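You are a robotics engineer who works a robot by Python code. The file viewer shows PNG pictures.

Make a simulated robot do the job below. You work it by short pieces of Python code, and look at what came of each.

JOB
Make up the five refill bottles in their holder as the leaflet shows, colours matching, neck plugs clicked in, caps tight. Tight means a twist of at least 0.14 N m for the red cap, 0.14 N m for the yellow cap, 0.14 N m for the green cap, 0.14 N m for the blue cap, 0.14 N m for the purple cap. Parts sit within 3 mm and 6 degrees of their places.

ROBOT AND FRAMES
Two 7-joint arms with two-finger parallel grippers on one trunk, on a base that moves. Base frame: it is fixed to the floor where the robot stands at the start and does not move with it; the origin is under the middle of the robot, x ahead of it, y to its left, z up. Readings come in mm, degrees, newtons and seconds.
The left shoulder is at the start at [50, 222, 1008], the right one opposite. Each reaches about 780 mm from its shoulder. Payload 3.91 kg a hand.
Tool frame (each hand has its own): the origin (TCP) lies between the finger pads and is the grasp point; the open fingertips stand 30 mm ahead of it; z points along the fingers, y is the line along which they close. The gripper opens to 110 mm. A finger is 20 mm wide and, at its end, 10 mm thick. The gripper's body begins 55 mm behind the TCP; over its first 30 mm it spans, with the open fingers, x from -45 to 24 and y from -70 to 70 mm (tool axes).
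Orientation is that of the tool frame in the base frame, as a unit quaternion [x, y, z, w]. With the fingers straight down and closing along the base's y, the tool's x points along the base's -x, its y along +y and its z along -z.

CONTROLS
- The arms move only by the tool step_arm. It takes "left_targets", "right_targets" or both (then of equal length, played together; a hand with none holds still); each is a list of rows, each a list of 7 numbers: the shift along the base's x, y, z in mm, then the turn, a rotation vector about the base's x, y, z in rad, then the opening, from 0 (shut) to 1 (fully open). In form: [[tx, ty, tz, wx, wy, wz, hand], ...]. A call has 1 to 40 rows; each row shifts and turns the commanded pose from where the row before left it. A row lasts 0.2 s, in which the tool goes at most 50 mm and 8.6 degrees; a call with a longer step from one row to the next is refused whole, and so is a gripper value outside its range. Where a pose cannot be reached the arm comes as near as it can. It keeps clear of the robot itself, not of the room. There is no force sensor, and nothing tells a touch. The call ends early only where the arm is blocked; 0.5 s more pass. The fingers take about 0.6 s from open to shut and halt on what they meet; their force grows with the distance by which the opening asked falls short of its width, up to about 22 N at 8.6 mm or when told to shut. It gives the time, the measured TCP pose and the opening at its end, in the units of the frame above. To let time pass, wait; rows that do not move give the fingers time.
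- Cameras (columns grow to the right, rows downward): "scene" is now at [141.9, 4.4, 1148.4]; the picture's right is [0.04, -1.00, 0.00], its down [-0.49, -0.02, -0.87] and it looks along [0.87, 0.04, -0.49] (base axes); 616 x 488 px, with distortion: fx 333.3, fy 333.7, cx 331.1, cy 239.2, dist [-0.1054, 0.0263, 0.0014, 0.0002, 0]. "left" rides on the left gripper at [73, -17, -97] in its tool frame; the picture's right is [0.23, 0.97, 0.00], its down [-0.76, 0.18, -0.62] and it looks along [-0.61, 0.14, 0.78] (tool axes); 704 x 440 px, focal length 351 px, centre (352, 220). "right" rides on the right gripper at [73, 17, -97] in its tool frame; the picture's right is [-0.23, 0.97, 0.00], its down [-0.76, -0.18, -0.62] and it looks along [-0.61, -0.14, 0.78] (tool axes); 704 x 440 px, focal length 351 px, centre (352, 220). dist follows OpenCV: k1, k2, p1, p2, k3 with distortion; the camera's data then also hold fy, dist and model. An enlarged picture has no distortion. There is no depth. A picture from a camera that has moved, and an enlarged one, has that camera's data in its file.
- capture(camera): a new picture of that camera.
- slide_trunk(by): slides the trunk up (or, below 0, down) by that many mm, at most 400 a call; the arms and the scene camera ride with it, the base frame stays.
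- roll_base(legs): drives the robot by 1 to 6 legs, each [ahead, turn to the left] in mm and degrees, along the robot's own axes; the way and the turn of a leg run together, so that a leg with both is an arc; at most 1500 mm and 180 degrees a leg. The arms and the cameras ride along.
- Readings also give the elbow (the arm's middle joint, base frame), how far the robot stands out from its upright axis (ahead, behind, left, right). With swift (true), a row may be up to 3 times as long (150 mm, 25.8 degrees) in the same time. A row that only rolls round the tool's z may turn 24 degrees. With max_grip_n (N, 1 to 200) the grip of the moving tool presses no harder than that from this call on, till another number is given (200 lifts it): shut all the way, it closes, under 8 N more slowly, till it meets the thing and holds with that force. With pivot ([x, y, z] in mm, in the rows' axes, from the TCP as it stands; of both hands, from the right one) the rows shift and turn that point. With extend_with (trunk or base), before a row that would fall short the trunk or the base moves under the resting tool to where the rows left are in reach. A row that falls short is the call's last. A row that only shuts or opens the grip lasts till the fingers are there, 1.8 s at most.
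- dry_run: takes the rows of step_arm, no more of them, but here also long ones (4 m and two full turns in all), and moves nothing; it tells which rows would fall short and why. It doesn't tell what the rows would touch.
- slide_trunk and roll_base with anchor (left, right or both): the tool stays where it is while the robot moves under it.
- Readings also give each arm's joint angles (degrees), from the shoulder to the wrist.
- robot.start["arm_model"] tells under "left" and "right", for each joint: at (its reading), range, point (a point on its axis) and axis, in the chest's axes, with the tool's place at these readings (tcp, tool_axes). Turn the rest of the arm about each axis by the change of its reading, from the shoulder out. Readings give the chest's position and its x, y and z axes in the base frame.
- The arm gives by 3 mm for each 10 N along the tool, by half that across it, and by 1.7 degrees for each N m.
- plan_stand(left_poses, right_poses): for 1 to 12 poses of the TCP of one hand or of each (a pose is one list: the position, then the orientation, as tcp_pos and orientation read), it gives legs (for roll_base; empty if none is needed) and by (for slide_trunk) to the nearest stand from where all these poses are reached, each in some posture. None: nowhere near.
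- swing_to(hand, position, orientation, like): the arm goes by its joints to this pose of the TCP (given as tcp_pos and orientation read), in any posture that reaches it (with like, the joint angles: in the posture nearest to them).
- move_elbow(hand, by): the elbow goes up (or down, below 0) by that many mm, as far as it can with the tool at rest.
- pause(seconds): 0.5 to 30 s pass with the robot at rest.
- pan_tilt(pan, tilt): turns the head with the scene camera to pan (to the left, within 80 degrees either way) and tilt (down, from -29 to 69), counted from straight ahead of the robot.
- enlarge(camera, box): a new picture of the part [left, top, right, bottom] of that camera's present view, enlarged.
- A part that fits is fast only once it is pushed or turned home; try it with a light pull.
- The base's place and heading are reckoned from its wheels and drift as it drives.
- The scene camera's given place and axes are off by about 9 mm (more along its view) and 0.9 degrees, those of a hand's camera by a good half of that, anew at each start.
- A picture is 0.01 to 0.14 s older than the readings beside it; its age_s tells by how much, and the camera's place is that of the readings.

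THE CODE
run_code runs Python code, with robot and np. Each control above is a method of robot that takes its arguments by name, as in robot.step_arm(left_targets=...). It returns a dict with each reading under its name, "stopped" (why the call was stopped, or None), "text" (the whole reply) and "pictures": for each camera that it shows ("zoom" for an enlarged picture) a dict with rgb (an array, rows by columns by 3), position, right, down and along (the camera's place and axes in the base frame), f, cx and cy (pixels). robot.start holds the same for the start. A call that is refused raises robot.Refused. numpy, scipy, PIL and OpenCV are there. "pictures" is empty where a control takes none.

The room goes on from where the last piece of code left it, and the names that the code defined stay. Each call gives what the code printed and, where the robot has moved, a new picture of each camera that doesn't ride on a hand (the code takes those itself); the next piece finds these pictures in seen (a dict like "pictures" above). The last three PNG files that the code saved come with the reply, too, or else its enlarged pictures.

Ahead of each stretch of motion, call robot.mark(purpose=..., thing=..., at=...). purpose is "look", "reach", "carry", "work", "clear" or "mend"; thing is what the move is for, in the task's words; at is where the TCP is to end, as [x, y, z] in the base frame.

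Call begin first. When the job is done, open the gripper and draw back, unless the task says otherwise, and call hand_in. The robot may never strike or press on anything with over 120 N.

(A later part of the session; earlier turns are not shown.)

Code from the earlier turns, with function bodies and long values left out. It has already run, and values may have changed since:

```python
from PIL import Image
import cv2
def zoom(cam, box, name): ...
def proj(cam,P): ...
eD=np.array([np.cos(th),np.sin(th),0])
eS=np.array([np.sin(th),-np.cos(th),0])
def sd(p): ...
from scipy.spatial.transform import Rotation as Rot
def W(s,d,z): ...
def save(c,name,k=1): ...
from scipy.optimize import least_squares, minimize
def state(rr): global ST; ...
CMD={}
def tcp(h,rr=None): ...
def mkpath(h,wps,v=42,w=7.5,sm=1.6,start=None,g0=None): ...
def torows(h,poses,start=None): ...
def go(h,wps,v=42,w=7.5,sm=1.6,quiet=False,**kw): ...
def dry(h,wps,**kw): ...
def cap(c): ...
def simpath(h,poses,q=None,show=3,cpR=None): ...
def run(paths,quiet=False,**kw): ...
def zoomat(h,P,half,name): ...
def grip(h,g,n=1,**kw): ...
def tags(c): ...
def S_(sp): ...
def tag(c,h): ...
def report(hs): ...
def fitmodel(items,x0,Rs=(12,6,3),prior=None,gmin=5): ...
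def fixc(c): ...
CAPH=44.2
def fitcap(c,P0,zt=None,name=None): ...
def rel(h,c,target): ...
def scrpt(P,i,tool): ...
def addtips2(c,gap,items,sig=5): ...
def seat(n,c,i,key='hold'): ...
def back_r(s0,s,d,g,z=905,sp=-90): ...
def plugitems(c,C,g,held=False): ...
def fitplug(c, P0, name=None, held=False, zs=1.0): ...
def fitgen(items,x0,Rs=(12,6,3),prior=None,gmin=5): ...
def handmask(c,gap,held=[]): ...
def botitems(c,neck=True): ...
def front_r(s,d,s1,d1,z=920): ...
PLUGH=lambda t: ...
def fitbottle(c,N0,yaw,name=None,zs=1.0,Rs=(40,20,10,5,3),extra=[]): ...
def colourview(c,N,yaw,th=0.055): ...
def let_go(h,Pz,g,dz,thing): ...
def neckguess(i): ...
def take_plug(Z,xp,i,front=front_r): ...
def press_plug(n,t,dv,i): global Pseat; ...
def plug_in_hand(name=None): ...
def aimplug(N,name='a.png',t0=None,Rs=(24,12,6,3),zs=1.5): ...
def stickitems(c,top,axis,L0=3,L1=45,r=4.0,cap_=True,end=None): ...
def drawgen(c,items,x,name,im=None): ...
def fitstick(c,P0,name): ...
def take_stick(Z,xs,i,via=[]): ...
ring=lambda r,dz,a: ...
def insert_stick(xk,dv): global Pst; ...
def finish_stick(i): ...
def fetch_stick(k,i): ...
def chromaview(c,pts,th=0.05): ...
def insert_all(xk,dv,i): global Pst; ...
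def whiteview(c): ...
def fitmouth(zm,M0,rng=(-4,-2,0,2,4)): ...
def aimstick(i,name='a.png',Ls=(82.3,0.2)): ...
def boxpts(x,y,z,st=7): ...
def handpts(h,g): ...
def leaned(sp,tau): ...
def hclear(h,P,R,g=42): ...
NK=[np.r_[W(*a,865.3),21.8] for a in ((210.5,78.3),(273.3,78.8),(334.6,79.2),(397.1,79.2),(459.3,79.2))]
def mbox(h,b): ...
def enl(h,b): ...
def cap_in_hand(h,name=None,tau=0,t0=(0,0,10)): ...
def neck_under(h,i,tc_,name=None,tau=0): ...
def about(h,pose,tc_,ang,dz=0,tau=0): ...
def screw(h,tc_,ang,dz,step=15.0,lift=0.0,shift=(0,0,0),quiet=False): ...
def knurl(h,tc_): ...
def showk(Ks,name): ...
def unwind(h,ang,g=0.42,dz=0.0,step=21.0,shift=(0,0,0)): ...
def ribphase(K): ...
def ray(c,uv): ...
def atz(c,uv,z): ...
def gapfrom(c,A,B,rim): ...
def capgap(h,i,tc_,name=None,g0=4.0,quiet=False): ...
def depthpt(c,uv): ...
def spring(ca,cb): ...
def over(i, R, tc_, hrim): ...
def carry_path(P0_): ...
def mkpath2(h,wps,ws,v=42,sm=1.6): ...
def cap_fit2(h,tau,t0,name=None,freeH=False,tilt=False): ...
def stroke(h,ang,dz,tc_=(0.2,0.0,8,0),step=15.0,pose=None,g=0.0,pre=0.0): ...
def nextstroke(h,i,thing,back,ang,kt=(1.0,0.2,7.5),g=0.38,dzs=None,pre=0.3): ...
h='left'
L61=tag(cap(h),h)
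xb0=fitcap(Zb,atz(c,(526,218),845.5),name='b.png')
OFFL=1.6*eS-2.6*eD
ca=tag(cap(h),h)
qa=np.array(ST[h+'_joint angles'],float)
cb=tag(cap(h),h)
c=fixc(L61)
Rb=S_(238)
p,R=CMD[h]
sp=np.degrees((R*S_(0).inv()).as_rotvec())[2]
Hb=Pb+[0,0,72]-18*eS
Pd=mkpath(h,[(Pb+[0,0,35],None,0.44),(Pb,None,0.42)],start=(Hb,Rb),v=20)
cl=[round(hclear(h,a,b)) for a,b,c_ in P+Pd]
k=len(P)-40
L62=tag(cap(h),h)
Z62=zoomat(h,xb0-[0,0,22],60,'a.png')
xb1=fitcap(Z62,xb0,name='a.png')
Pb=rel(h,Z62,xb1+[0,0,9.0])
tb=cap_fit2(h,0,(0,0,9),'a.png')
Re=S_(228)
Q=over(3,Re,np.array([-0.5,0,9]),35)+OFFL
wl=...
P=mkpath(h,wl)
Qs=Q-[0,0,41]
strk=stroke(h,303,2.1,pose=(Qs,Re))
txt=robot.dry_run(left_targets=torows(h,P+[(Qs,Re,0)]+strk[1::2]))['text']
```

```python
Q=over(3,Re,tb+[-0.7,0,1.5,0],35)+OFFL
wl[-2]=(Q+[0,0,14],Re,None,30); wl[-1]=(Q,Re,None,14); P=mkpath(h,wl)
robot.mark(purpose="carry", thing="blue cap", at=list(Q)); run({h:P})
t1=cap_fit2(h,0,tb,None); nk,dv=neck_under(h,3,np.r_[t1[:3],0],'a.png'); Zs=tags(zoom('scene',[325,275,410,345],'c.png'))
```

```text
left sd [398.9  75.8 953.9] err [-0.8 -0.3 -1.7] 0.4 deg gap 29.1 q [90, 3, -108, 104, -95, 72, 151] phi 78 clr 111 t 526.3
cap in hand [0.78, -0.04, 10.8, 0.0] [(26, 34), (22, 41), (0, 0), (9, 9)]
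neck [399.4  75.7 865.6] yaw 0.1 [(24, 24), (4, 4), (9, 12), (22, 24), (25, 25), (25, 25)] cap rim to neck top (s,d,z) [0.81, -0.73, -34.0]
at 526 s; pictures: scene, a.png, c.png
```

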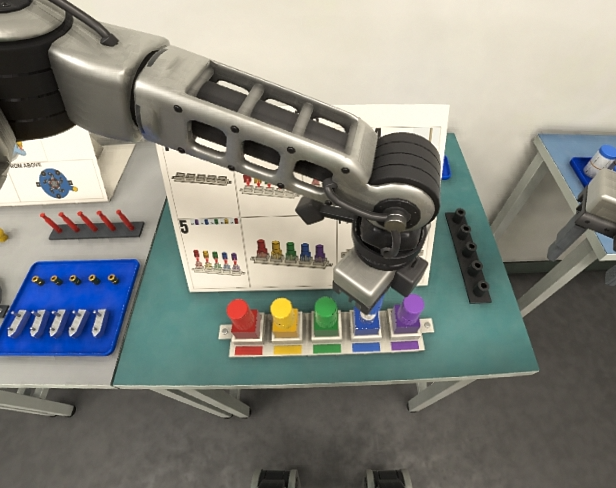

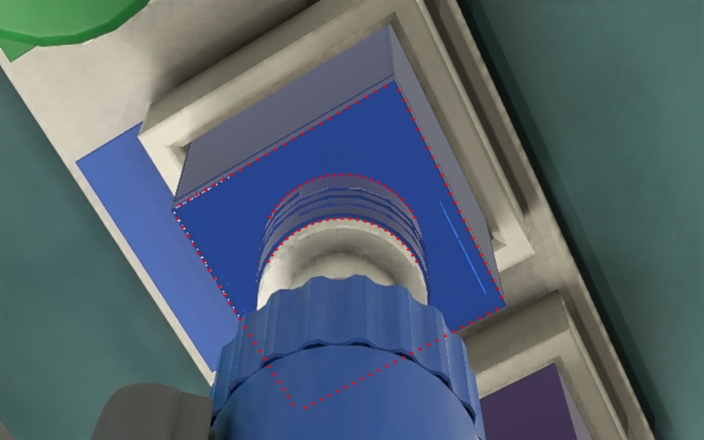

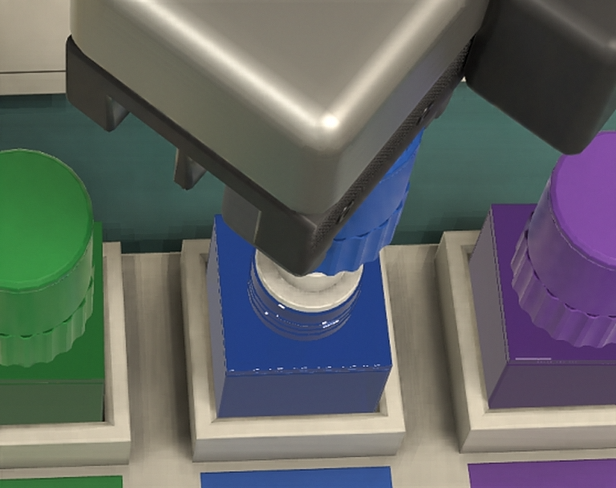

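```python
P=CMD[h][0]+[0,0,dv[2]+7]
robot.mark(purpose="carry", thing="blue cap", at=list(P))
go(h,[(P,None,None,10)],sm=1.0)
Zs=tags(zoom('scene',[330,285,405,345],'c.png'))
nk,dv=neck_under(h,3,np.r_[t1[:3],0],'a.png')
```

```text
left sd [398.1  76.2 928.5] err [-0.7  0.5 -0.1] 0.3 deg gap 29.1 q [87, 2, -111, 101, -98, 70, 151] phi 78 clr 96 t 527.4
neck [397.8  75.  866.8] yaw -0.0 [(24, 24), (2, 2), (10, 10), (24, 24), (23, 23), (0, 0)] cap rim to neck top (s,d,z) [0.07, -1.83, -7.43]
at 527 s; pictures: scene, c.png, a.png
```

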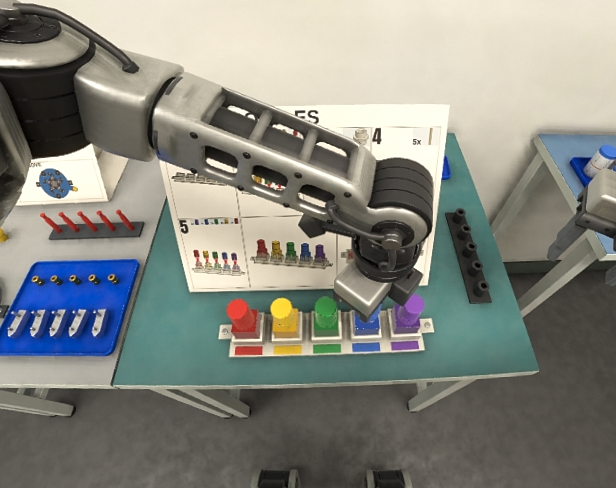

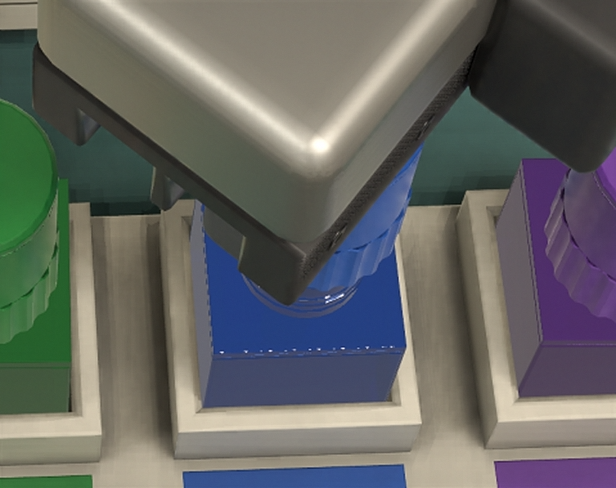

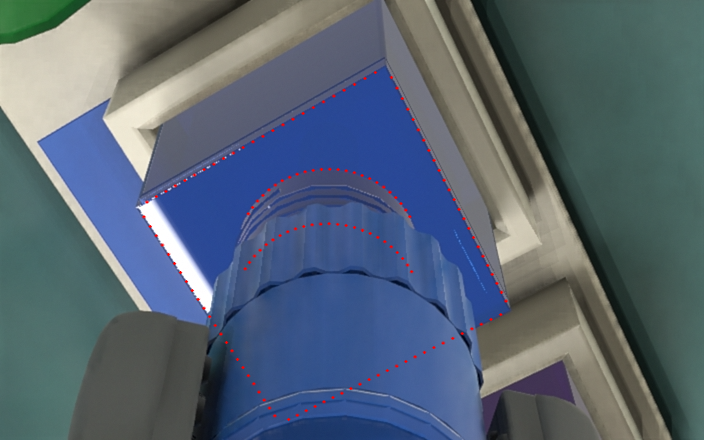

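```python
P0=CMD[h][0]-0.85*eS-0.95*eD
robot.mark(purpose="carry", thing="blue cap", at=list(P0-[0,0,13.7]))
go(h,[(P0-[0,0,2],None,None,3),(P0-[0,0,13.7],None,None,4)],sm=1.0)
t2=cap_fit2(h,0,t1,None); nk,dv=neck_under(h,3,np.r_[t2[:3],0],None); capgap(h,3,t2,'a.png')
print(tcp(h)[0]-CMD[h][0]); Zs=tags(zoom('scene',[330,285,405,345],'c.png'))
```

```text
left sd [396.6  75.3 916.1] err [-0.9  1.2  1.1] 0.3 deg gap 29.1 q [86, 2, -112, 100, -99, 69, 151] phi 78 clr 91 t 528.7
cap in hand [1.11, -0.27, 10.28, 0.0] [(25, 33), (31, 41), (0, 0), (9, 9)]
neck [396.8  75.6 865.4] yaw -0.1 [(24, 24), (3, 3), (6, 6), (22, 24), (0, 0), (0, 0)] cap rim to neck top (s,d,z) [1.09, -0.5, 3.13]
bottle [396.8  75.6 865.5] yaw -0.1 [24, 3, 6, 22] gap 9.8 (start 9.8) [(27, 51)]
[-0.2  0.3 -0. ]
at 529 s; pictures: scene, a.png, c.png
```

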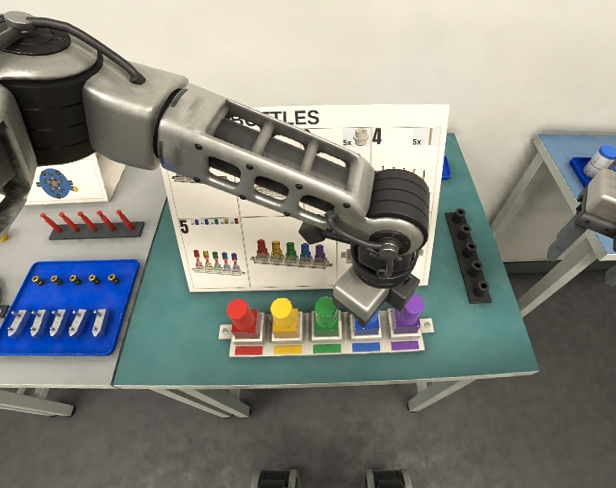

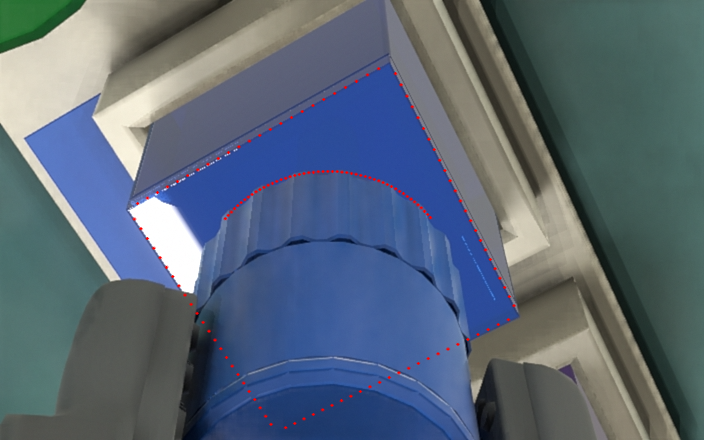

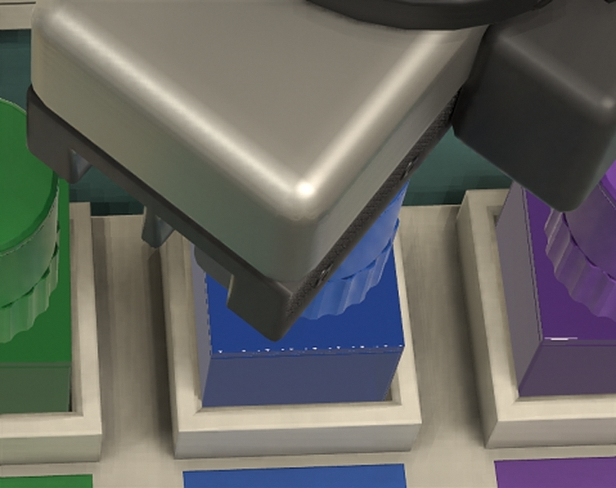

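```python
p,R=CMD[h]; P=stroke(h,295,2.1,tc_=(0.0,0,8,0),pre=1.2)
txt=robot.dry_run(left_targets=torows(h,P))['text']; assert 'every row' in txt, txt
robot.mark(purpose="work", thing="blue cap", at=list(P[-1][0]))
Ks=[knurl(h,(0.6,0,10))]; run({h:P}); Ks.append(knurl(h,(0.6,0,10))); showk(Ks,'k.png'); capgap(h,3,t2,'a.png')
```

```text
left sd [397.2  76.1 913.7] err [0.1 1.  2.1] 0.4 deg gap 29.0 q [93, -2, -120, 100, -93, 60, -143] phi 67 clr 90 t 533.3
bottle [397.6  77.  865.4] yaw -1.5 [7, 0, 20, 24] gap 6.9 (start 5.4) [(23, 50)]
at 533 s; pictures: scene, k.png, a.png
```

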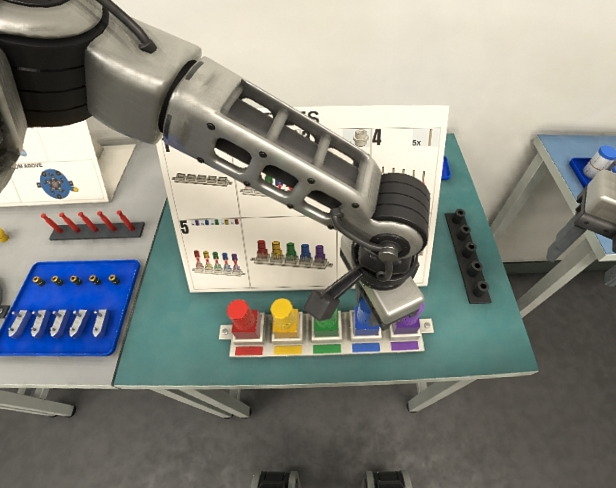

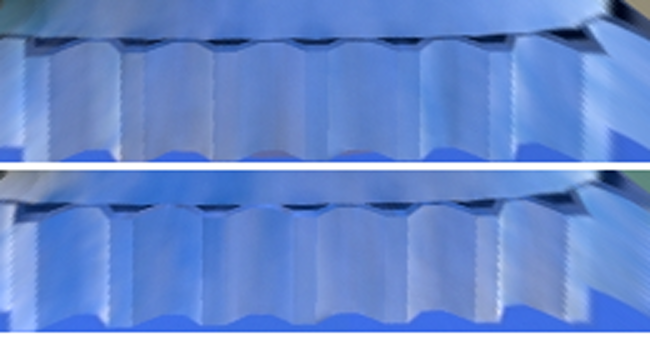

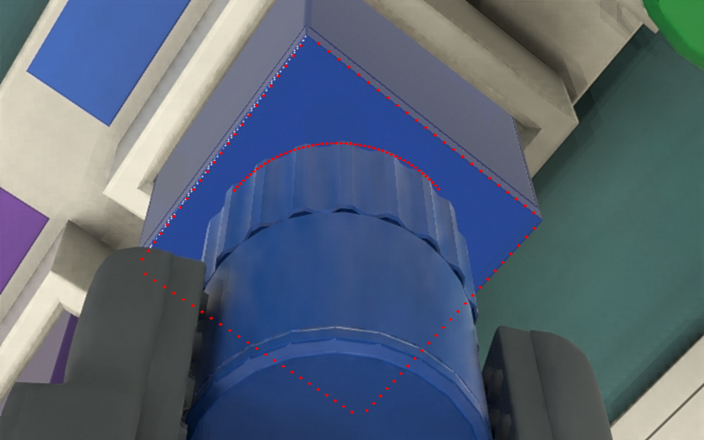

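```python
Ks=nextstroke('left',3,'blue cap',290,290,kt=(0.6,0,8))
```

```text
left sd [397.5  74.1 909. ] err [-1.7 -0.1 -2.6] 0.5 deg gap 41.7 q [85, 2, -112, 100, -100, 69, 146] phi 79 clr 88 t 536.9
cap in hand [0.32, 0.89, 6.21, 0.0] [(27, 38), (24, 41), (24, 24), (22, 22)]
bottle [399.1  74.4 865.3] yaw -1.3 [24, 4, 4, 23] gap 7.6 (start 6.9) [(16, 51)]
left sd [398.1  76.  908. ] err [-0.6  0.5 -1.2] 0.2 deg gap 29.5 q [92, -3, -121, 99, -93, 59, -143] phi 66 clr 87 t 542.3
bottle [399.   76.8 865.9] yaw -1.9 [7, 0, 18, 24] gap 5.1 (start 2.6) [(19, 48)]
at 542 s; pictures: scene, g0.png, k.png, g1.png
```

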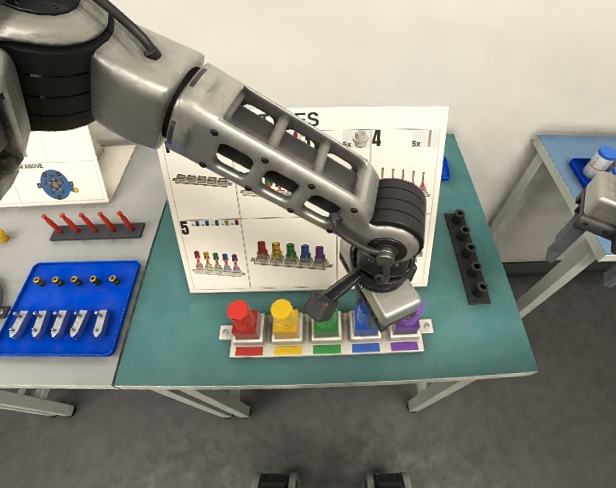

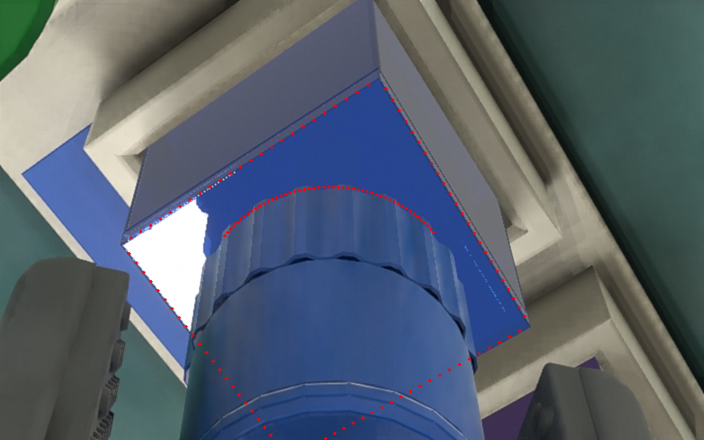

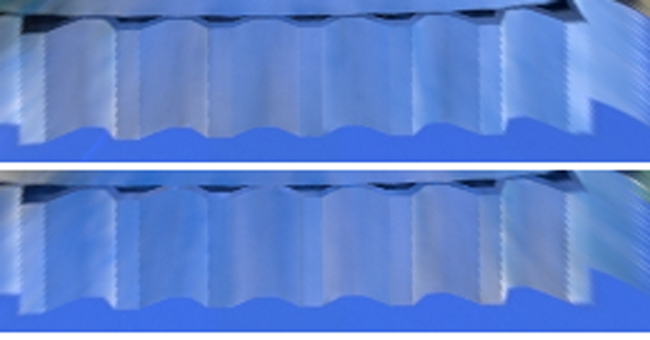

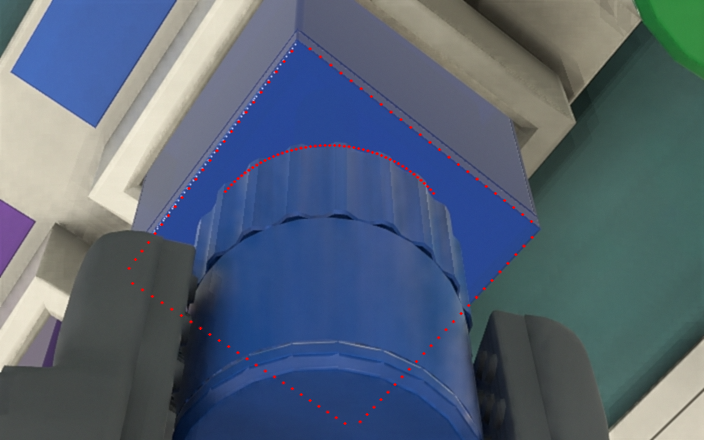

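```python
Ks=nextstroke('left',3,'blue cap',290,290,kt=(0.6,0,8))
```

```text
left sd [397.4  76.1 907.2] err [-0.8  1.2 -1.9] 0.2 deg gap 41.1 q [85, 1, -113, 99, -99, 68, 146] phi 78 clr 88 t 546.0
cap in hand [1.04, -0.55, 6.54, 0.0] [(23, 38), (26, 41), (24, 24), (24, 24)]
bottle [397.1  76.  866. ] yaw -1.8 [24, 4, 2, 23] gap 5.2 (start 4.8) [(17, 51)]
left sd [397.3  77.8 905.2] err [ 0.7  1.2 -1.2] 0.4 deg gap 29.6 q [92, -2, -121, 99, -93, 59, -143] phi 66 clr 85 t 551.1
bottle [398.   78.2 865.1] yaw -1.2 [6, 0, 18, 24] gap 2.5 (start 1.5) [(20, 51)]
at 551 s; pictures: scene, g0.png, k.png, g1.png
```

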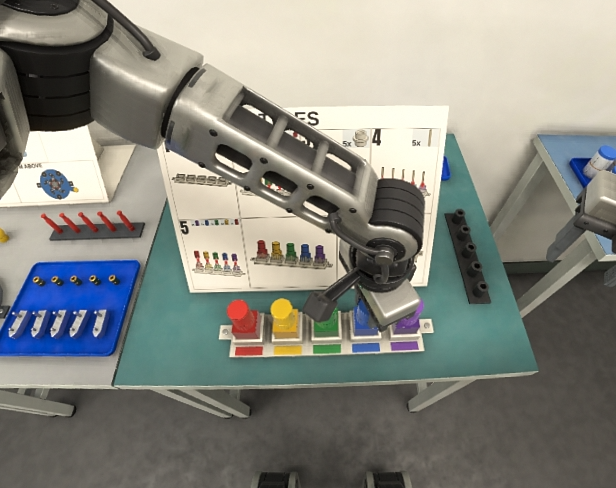

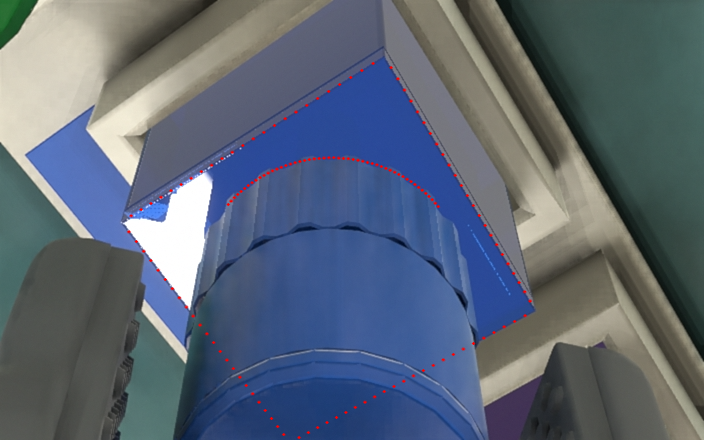

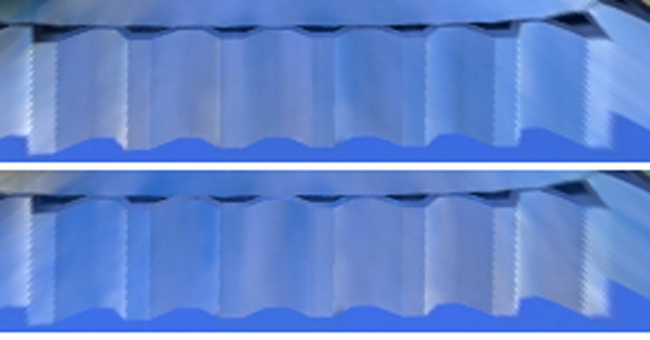

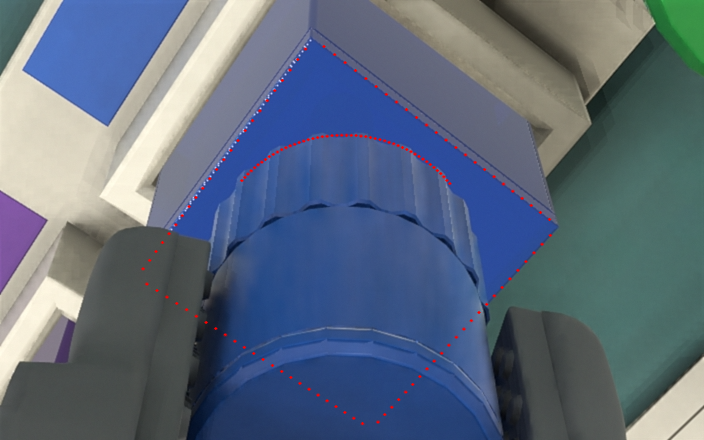

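```python
Ks=nextstroke('left',3,'blue cap',290,268,kt=(0.6,0,8),dzs=1.5)
```

```text
left sd [397.6  76.7 903.8] err [-0.1  0.5 -2.6] 0.1 deg gap 41.7 q [84, 2, -113, 99, -100, 68, 145] phi 78 clr 84 t 554.8
cap in hand [0.21, -0.11, 5.94, 0.0] [(27, 38), (25, 41), (24, 24), (24, 24)]
bottle [398.2  76.3 865.7] yaw -0.8 [24, 4, 2, 23] gap 2.1 (start 2.2) [(22, 50)]
left sd [397.2  76.8 903.1] err [-0.2  1.  -1.6] 0.1 deg gap 29.3 q [92, -3, -121, 99, -93, 59, -121] phi 66 clr 83 t 559.6
bottle [397.6  77.5 865.3] yaw -2.2 [0, 0, 24, 22] gap 0.5 (start -0.7) [(20, 49)]
at 560 s; pictures: scene, g0.png, k.png, g1.png
```

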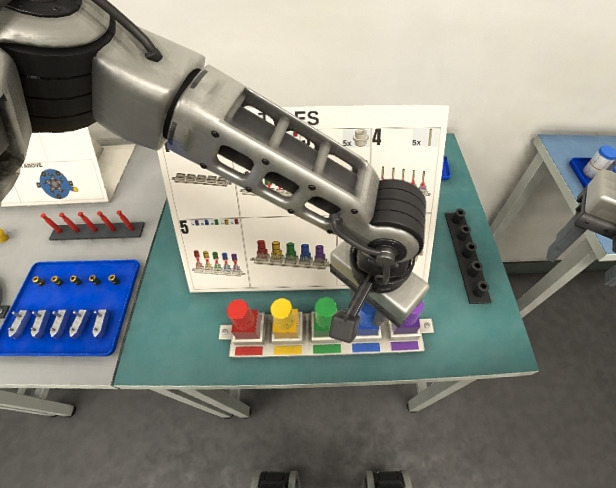

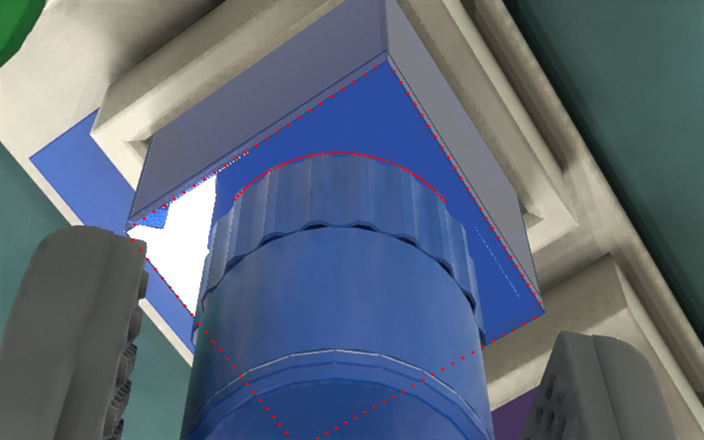

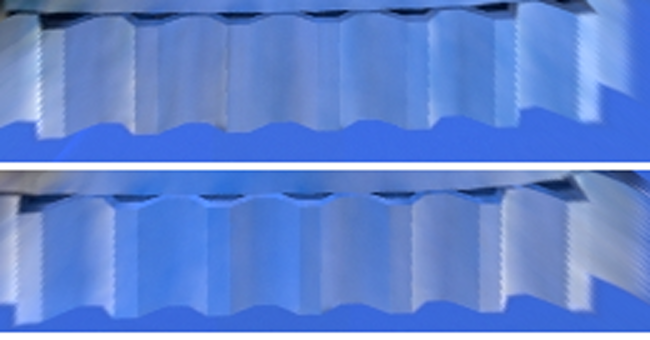

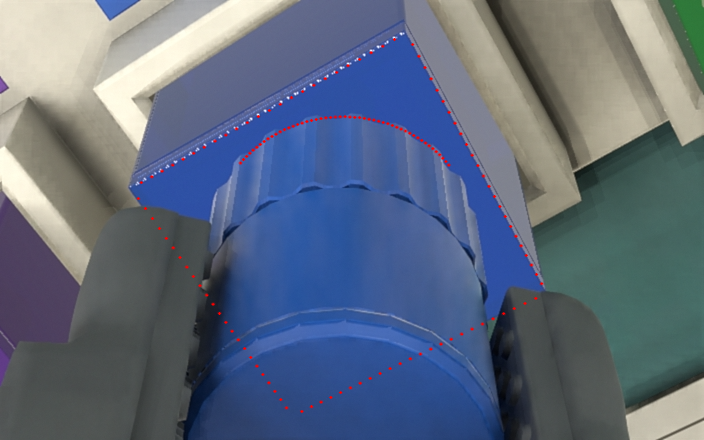

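```python
robot.mark(purpose="work", thing="blue cap", at=list(CMD[h][0]))
run({h:stroke(h,27,0,tc_=(0,0,8,0),step=10)}); Ks.append(knurl(h,(0.6,0,8))); showk(Ks,'k.png')
ca=tag(cap(h),h); qa=np.array(ST[h+'_joint angles'],float)
```

```text
left sd [397.2  77.2 904.9] err [0.1 1.2 0.2] 0.3 deg gap 29.8 q [92, -3, -121, 99, -93, 59, -148] phi 66 clr 83 t 560.7
at 561 s; pictures: scene, k.png
```

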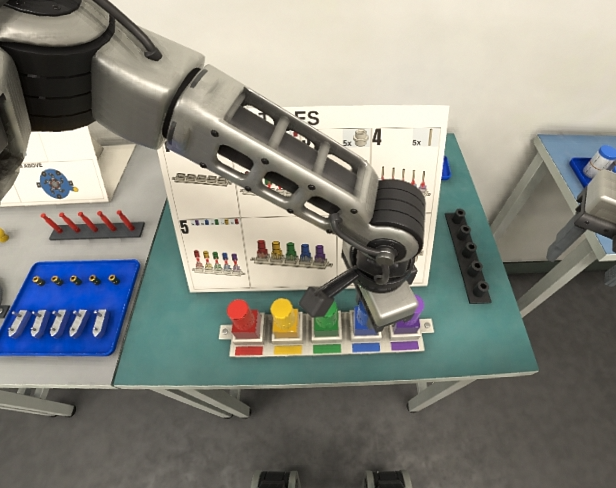

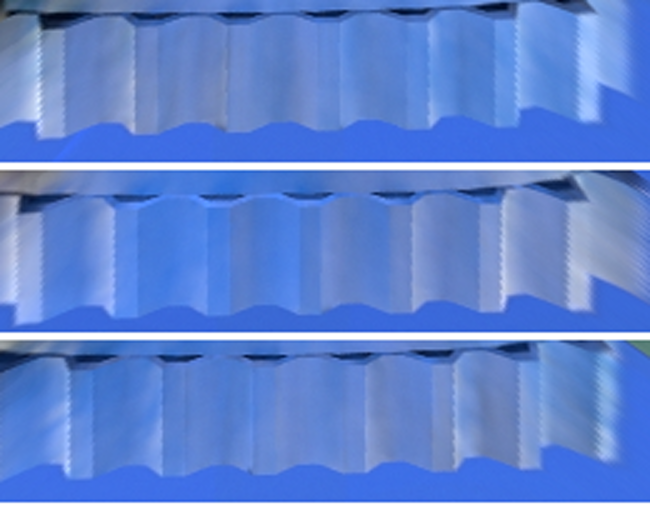

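```python
robot.mark(purpose="clear", thing="blue cap", at=list(CMD[h][0]+[0,0,60]))
grip(h,0.38); cb=tag(cap(h),h); spring(ca,cb); print(np.round(np.array(ST[h+'_joint angles'])-qa,2))
```

```text
left sd [396.5  76.9 904.3] err [-0.4  1.7 -0.5] 0.1 deg gap 41.5 q [92, -3, -121, 99, -93, 59, -148] phi 66 clr 82 t 561.2
76 pts turn -0.02 0.20 -0.21 shift [ 0.3  0.3 -1. ] med 0.12 twist ~0.12 Nm
[-0.1  0.  -0.2  0.  -0.1 -0.1 -0.1]
at 561 s; pictures: scene
```

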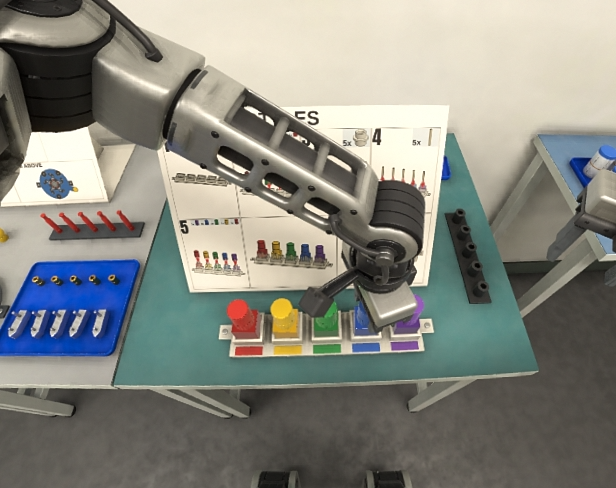

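```python
def lag(ca,cb,ang):
    """how far the hand's turn between two pictures falls short of ang (clockwise)"""
    ga=cv2.cvtColor(ca['rgb'],cv2.COLOR_RGB2GRAY); gb=cv2.cvtColor(cb['rgb'],cv2.COLOR_RGB2GRAY)
    m=np.full(ga.shape,255,np.uint8); m[115:,205:500]=0; m[60:,295:410]=0; m[215:,:]=0
    c=fixc(ca); p,R=ca['tool']; R0=Rot.from_euler('z',ang,degrees=True)
    pa=cv2.goodFeaturesToTrack(cv2.GaussianBlur(ga,(0,0),1),250,0.01,6,mask=m,blockSize=7)[:,0]; X=np.array([depthpt(c,u) for u in pa]); pr=proj(c,p+R0.apply(X-p))
    Hm,_=cv2.findHomography(pa,pr.astype(np.float32),0); gw=cv2.warpPerspective(ga,Hm,ga.shape[::-1],flags=cv2.INTER_CUBIC)
    pw=cv2.perspectiveTransform(pa[:,None],Hm).astype(np.float32)
    pb,st,er=cv2.calcOpticalFlowPyrLK(gw,gb,pw,pr[:,None].astype(np.float32),winSize=(15,15),maxLevel=1,flags=cv2.OPTFLOW_USE_INITIAL_FLOW)
    ii=np.clip(np.round(pb[:,0]).astype(int),0,[703,439]); ok=(st[:,0]==1)&(m[ii[:,1],ii[:,0]]>0)&(np.linalg.norm(pb[:,0]-pr,axis=1)<8)&(ii[:,1]>8)&(ii[:,0]>8)&(ii[:,0]<695); X,pb=X[ok],pb[ok,0]
    def f(x):
        Y=p+(R0*Rot.from_rotvec(-np.radians(x[:3]))).apply(X-p-x[3:]); return np.r_[(proj(c,Y)-pb).ravel(),x[:2]*0.5,x[3:]*0.1]
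    r=least_squares(f,np.zeros(6),loss='cauchy',f_scale=0.3); print(len(X),'pts lag %.2f deg'%r.x[2],np.round(r.x,2),'med %.2f'%np.median(np.abs(r.fun)),'twist ~%.2f Nm'%(r.x[2]/1.7)); return r.x
c_open=cb; q_open=np.array(ST[h+'_joint angles'],float)
robot.mark(purpose="work", thing="blue cap", at=list(CMD[h][0]))
run({h:[(CMD[h][0],CMD[h][1],0.0)]+stroke(h,10,0,tc_=(0,0,8,0),step=10)})
ca=tag(cap(h),h); qa=np.array(ST[h+'_joint angles'],float); print(np.round(qa-q_open,2)); lag(c_open,ca,10)
Ks.append(knurl(h,(0.6,0,8))); showk(Ks[-2:],'k.png')
```

```text
left sd [396.3  76.2 902.9] err [-1.1  1.6 -1.8] 0.8 deg gap 29.0 q [92, -3, -122, 99, -93, 58, -157] phi 65 clr 84 t 562.5
[ 0.3 -0.5 -0.8 -0.3  0.5 -0.9 -9.2]
75 pts lag 0.86 deg [-0.1  0.2  0.9  0.1 -0.1  1.1] med 0.18 twist ~0.51 Nm
at 563 s; pictures: scene, k.png
```

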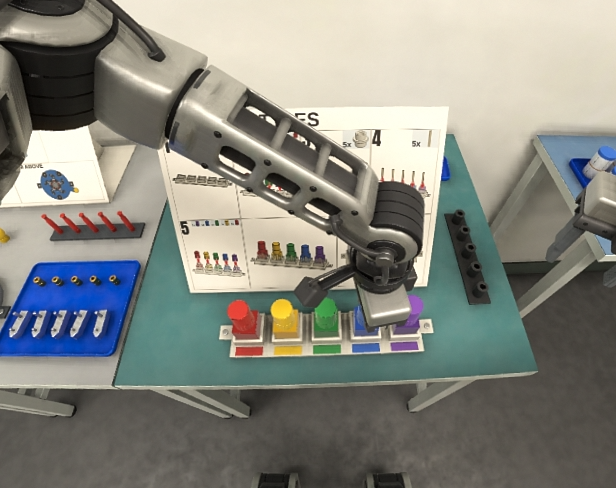

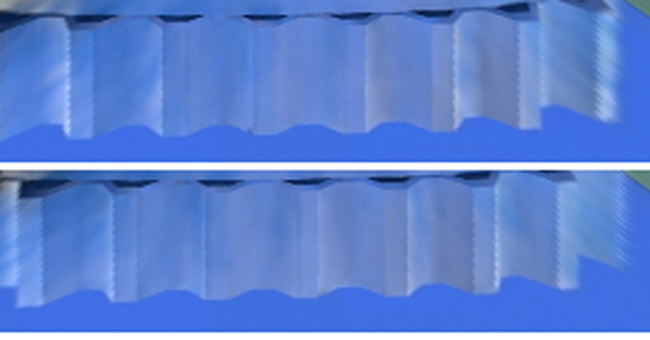

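```python
p,R=CMD[h]; sp=np.degrees((R*S_(0).inv()).as_rotvec())[2]; Pend=W(20,70,1000)
wp=[(p+[0,0,55],None,0.38,28),(W(280,62,990),S_(sp+35),0.5),(Pend,S_(sp+105),0.6)]
robot.mark(purpose="clear", thing="blue cap", at=list(Pend))
grip(h,0.38); cb=tag(cap(h),h); spring(ca,cb)
P=mkpath(h,wp); simpath(h,P,show=4); txt=dry(h,wp); print(txt); assert 'every row' in txt
run({h:P})
Zf=tags(zoom('scene',[210,255,445,375],'final.png')); Za=tags(zoom('scene',[215,285,345,365],'fa.png')); Zb=tags(zoom('scene',[310,280,440,360],'fb.png'))
```

```text
left sd [398.8  77.  903. ] err [ 0.5 -0.4 -1.7] 0.2 deg gap 42.0 q [92, -3, -122, 99, -92, 58, -158] phi 65 clr 84 t 563.1
99 pts turn 0.04 -0.22 -1.08 shift [0.7 0.  0.8] med 0.10 twist ~0.63 Nm
[369.  73. 967.] [ 101.    5. -117.  110.  -87.   62. -150.] e 0.0 clr 120 phi 65
[269.  63. 990.] [ 109.   24. -122.  128.  -90.   61. -123.] e 0.0 clr 141 phi 63
[161.  66. 995.] [ 115.   48. -132.  136.  -94.   62. -110.] e 0.0 clr 141 phi 65
[ 52.  69. 999.] [ 126.   76. -142.  135.  -96.   72. -108.] e 0.0 clr 146 phi 75
[  20.   70. 1000.] [ 129.   84. -142.  133.  -97.   77. -108.] e 0.0 clr 157 phi 81
min clr 90
every row is in reach
left sd [ 18.8  69.8 997.2] err [-0.7  1.  -2.8] 0.2 deg gap 65.3 q [106, 86, -120, 133, -99, 79, -108] phi 82 clr 155 t 567.1
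at 567 s; pictures: scene, final.png, fa.png, fb.png
```

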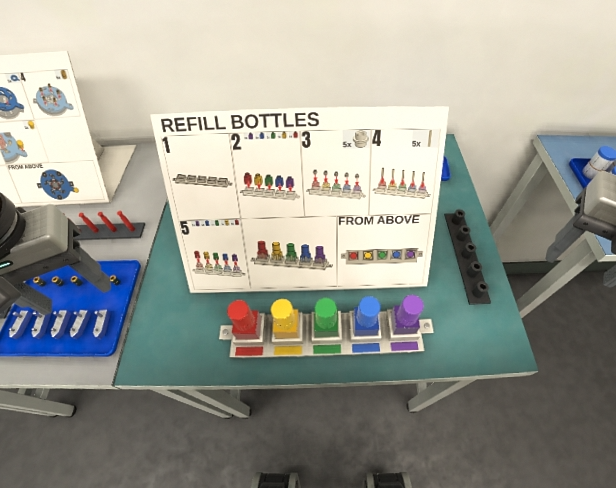

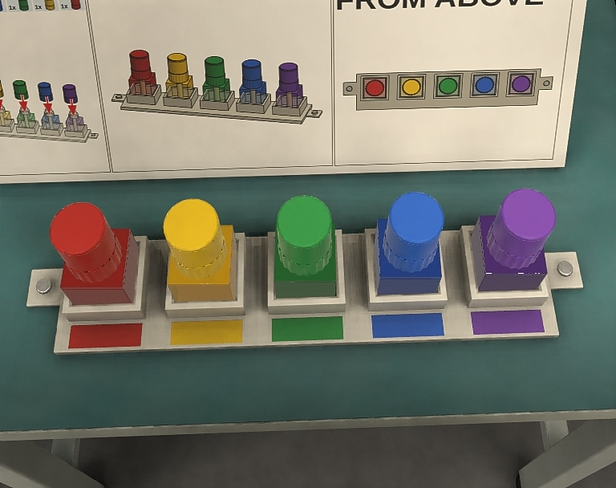

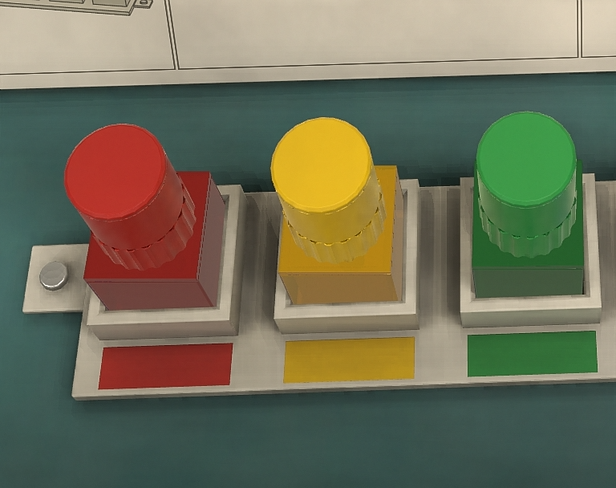

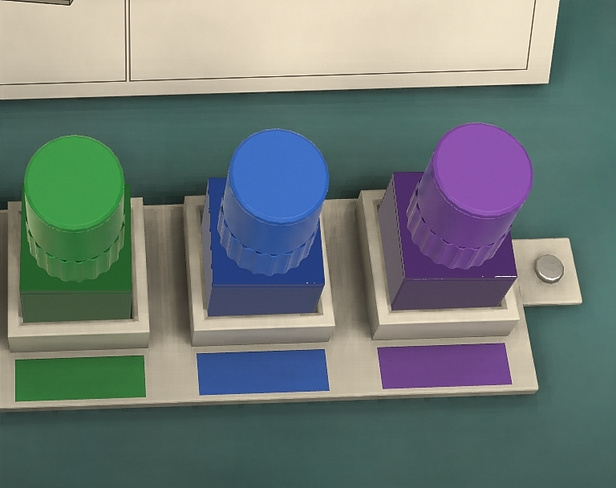

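```python
cs=tags(cap('scene')); ims=[]
for i,nm in enumerate(('red','yellow','green','blue','purple')):
    u,v=[(243,321),(285,320),(327,319),(368,318),(409,316)][i]
    Z=tags(robot.enlarge(camera='scene',box=[u-36,v-28,u+36,v+29])['pictures']['zoom'])
    P0=W(sd(NK[i][:3])[0]-1.5,77,896)
    it=[(Z,lambda x:(x[:3],15.0,None),[(95,265)]),(Z,lambda x:(x[:3]-[0,0,CAPH],15.6,None),[(-60,60)])]
    x,q=fitmodel(it,P0,Rs=(30,14,6,3),prior=[50,50,0.6]); uv=proj(fixc(Z),x)[0]
    print(nm,'free',sd(x),q,'at z=896:',sd(atz(fixc(Z),uv,896)))
    ims.append(np.array(Image.fromarray(Z['rgb'][:,110:500]).resize((312,390))))
save(np.hstack(ims),'row.png')
save(cap('left')['rgb'],'l.png'); save(cap('right')['rgb'],'r.png'); report(['left','right'])
```

```text
red free [210.4  75.8 898.7] [(43, 43), (23, 30)] at z=896: [209.6  76.9 896. ]
yellow free [272.2  76.  897.6] [(43, 43), (20, 30)] at z=896: [271.9  76.7 896. ]
green free [334.3  75.6 897.8] [(43, 43), (19, 30)] at z=896: [334.3  76.3 896. ]
blue free [396.2  75.2 897.8] [(43, 43), (18, 30)] at z=896: [396.4  76.  896. ]
purple free [457.9  75.  897.6] [(43, 43), (20, 30)] at z=896: [458.3  75.7 896. ]
left sd [ 18.8  69.8 997.2] err [-0.7  1.  -2.8] 0.2 deg gap 65.3 q [106, 86, -120, 133, -99, 79, -108] phi 82 clr 155 t 567.1
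right sd [ 666.1   84.8 1003.1] err [ 0.2 -1.1  3.1] 0.2 deg gap 65.5 q [68, 81, -76, 126, -98, 85, 74] phi 89 clr 155 t 567.1
at 567 s; pictures: row.png, l.png, r.png
```

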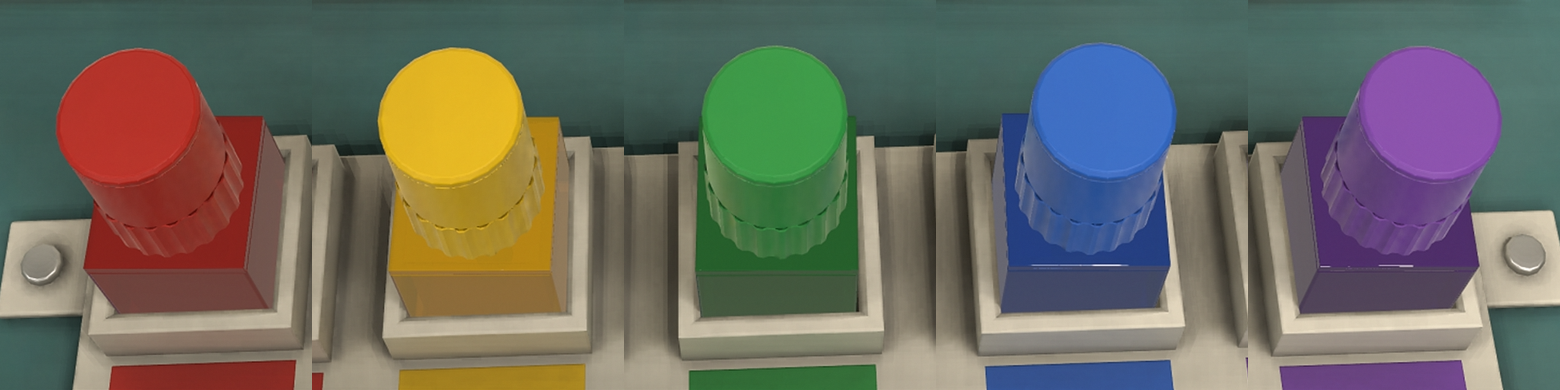

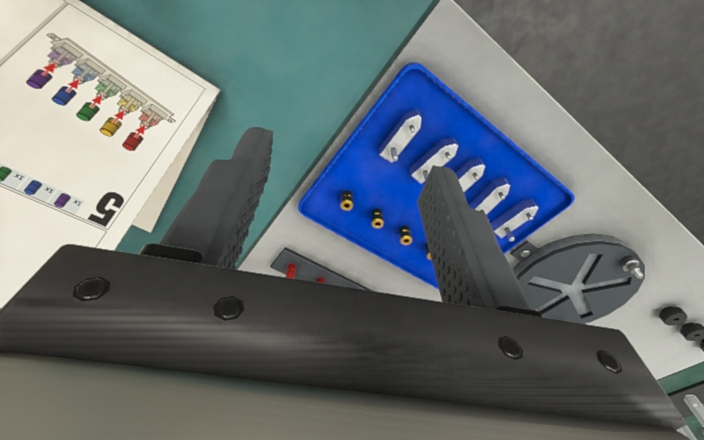

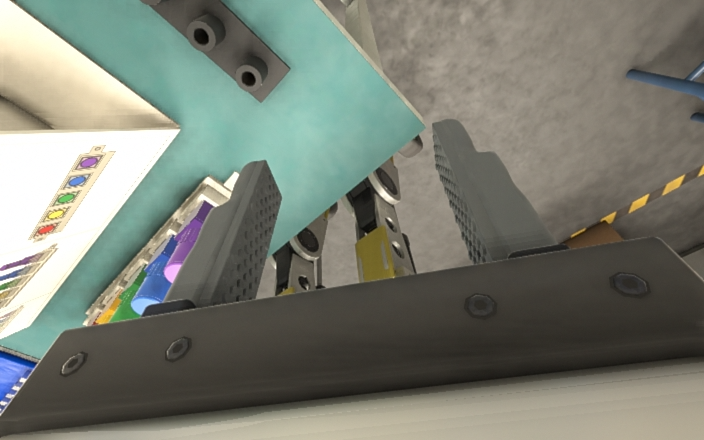

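Request:
hand_in()

```text
Handed in.
```

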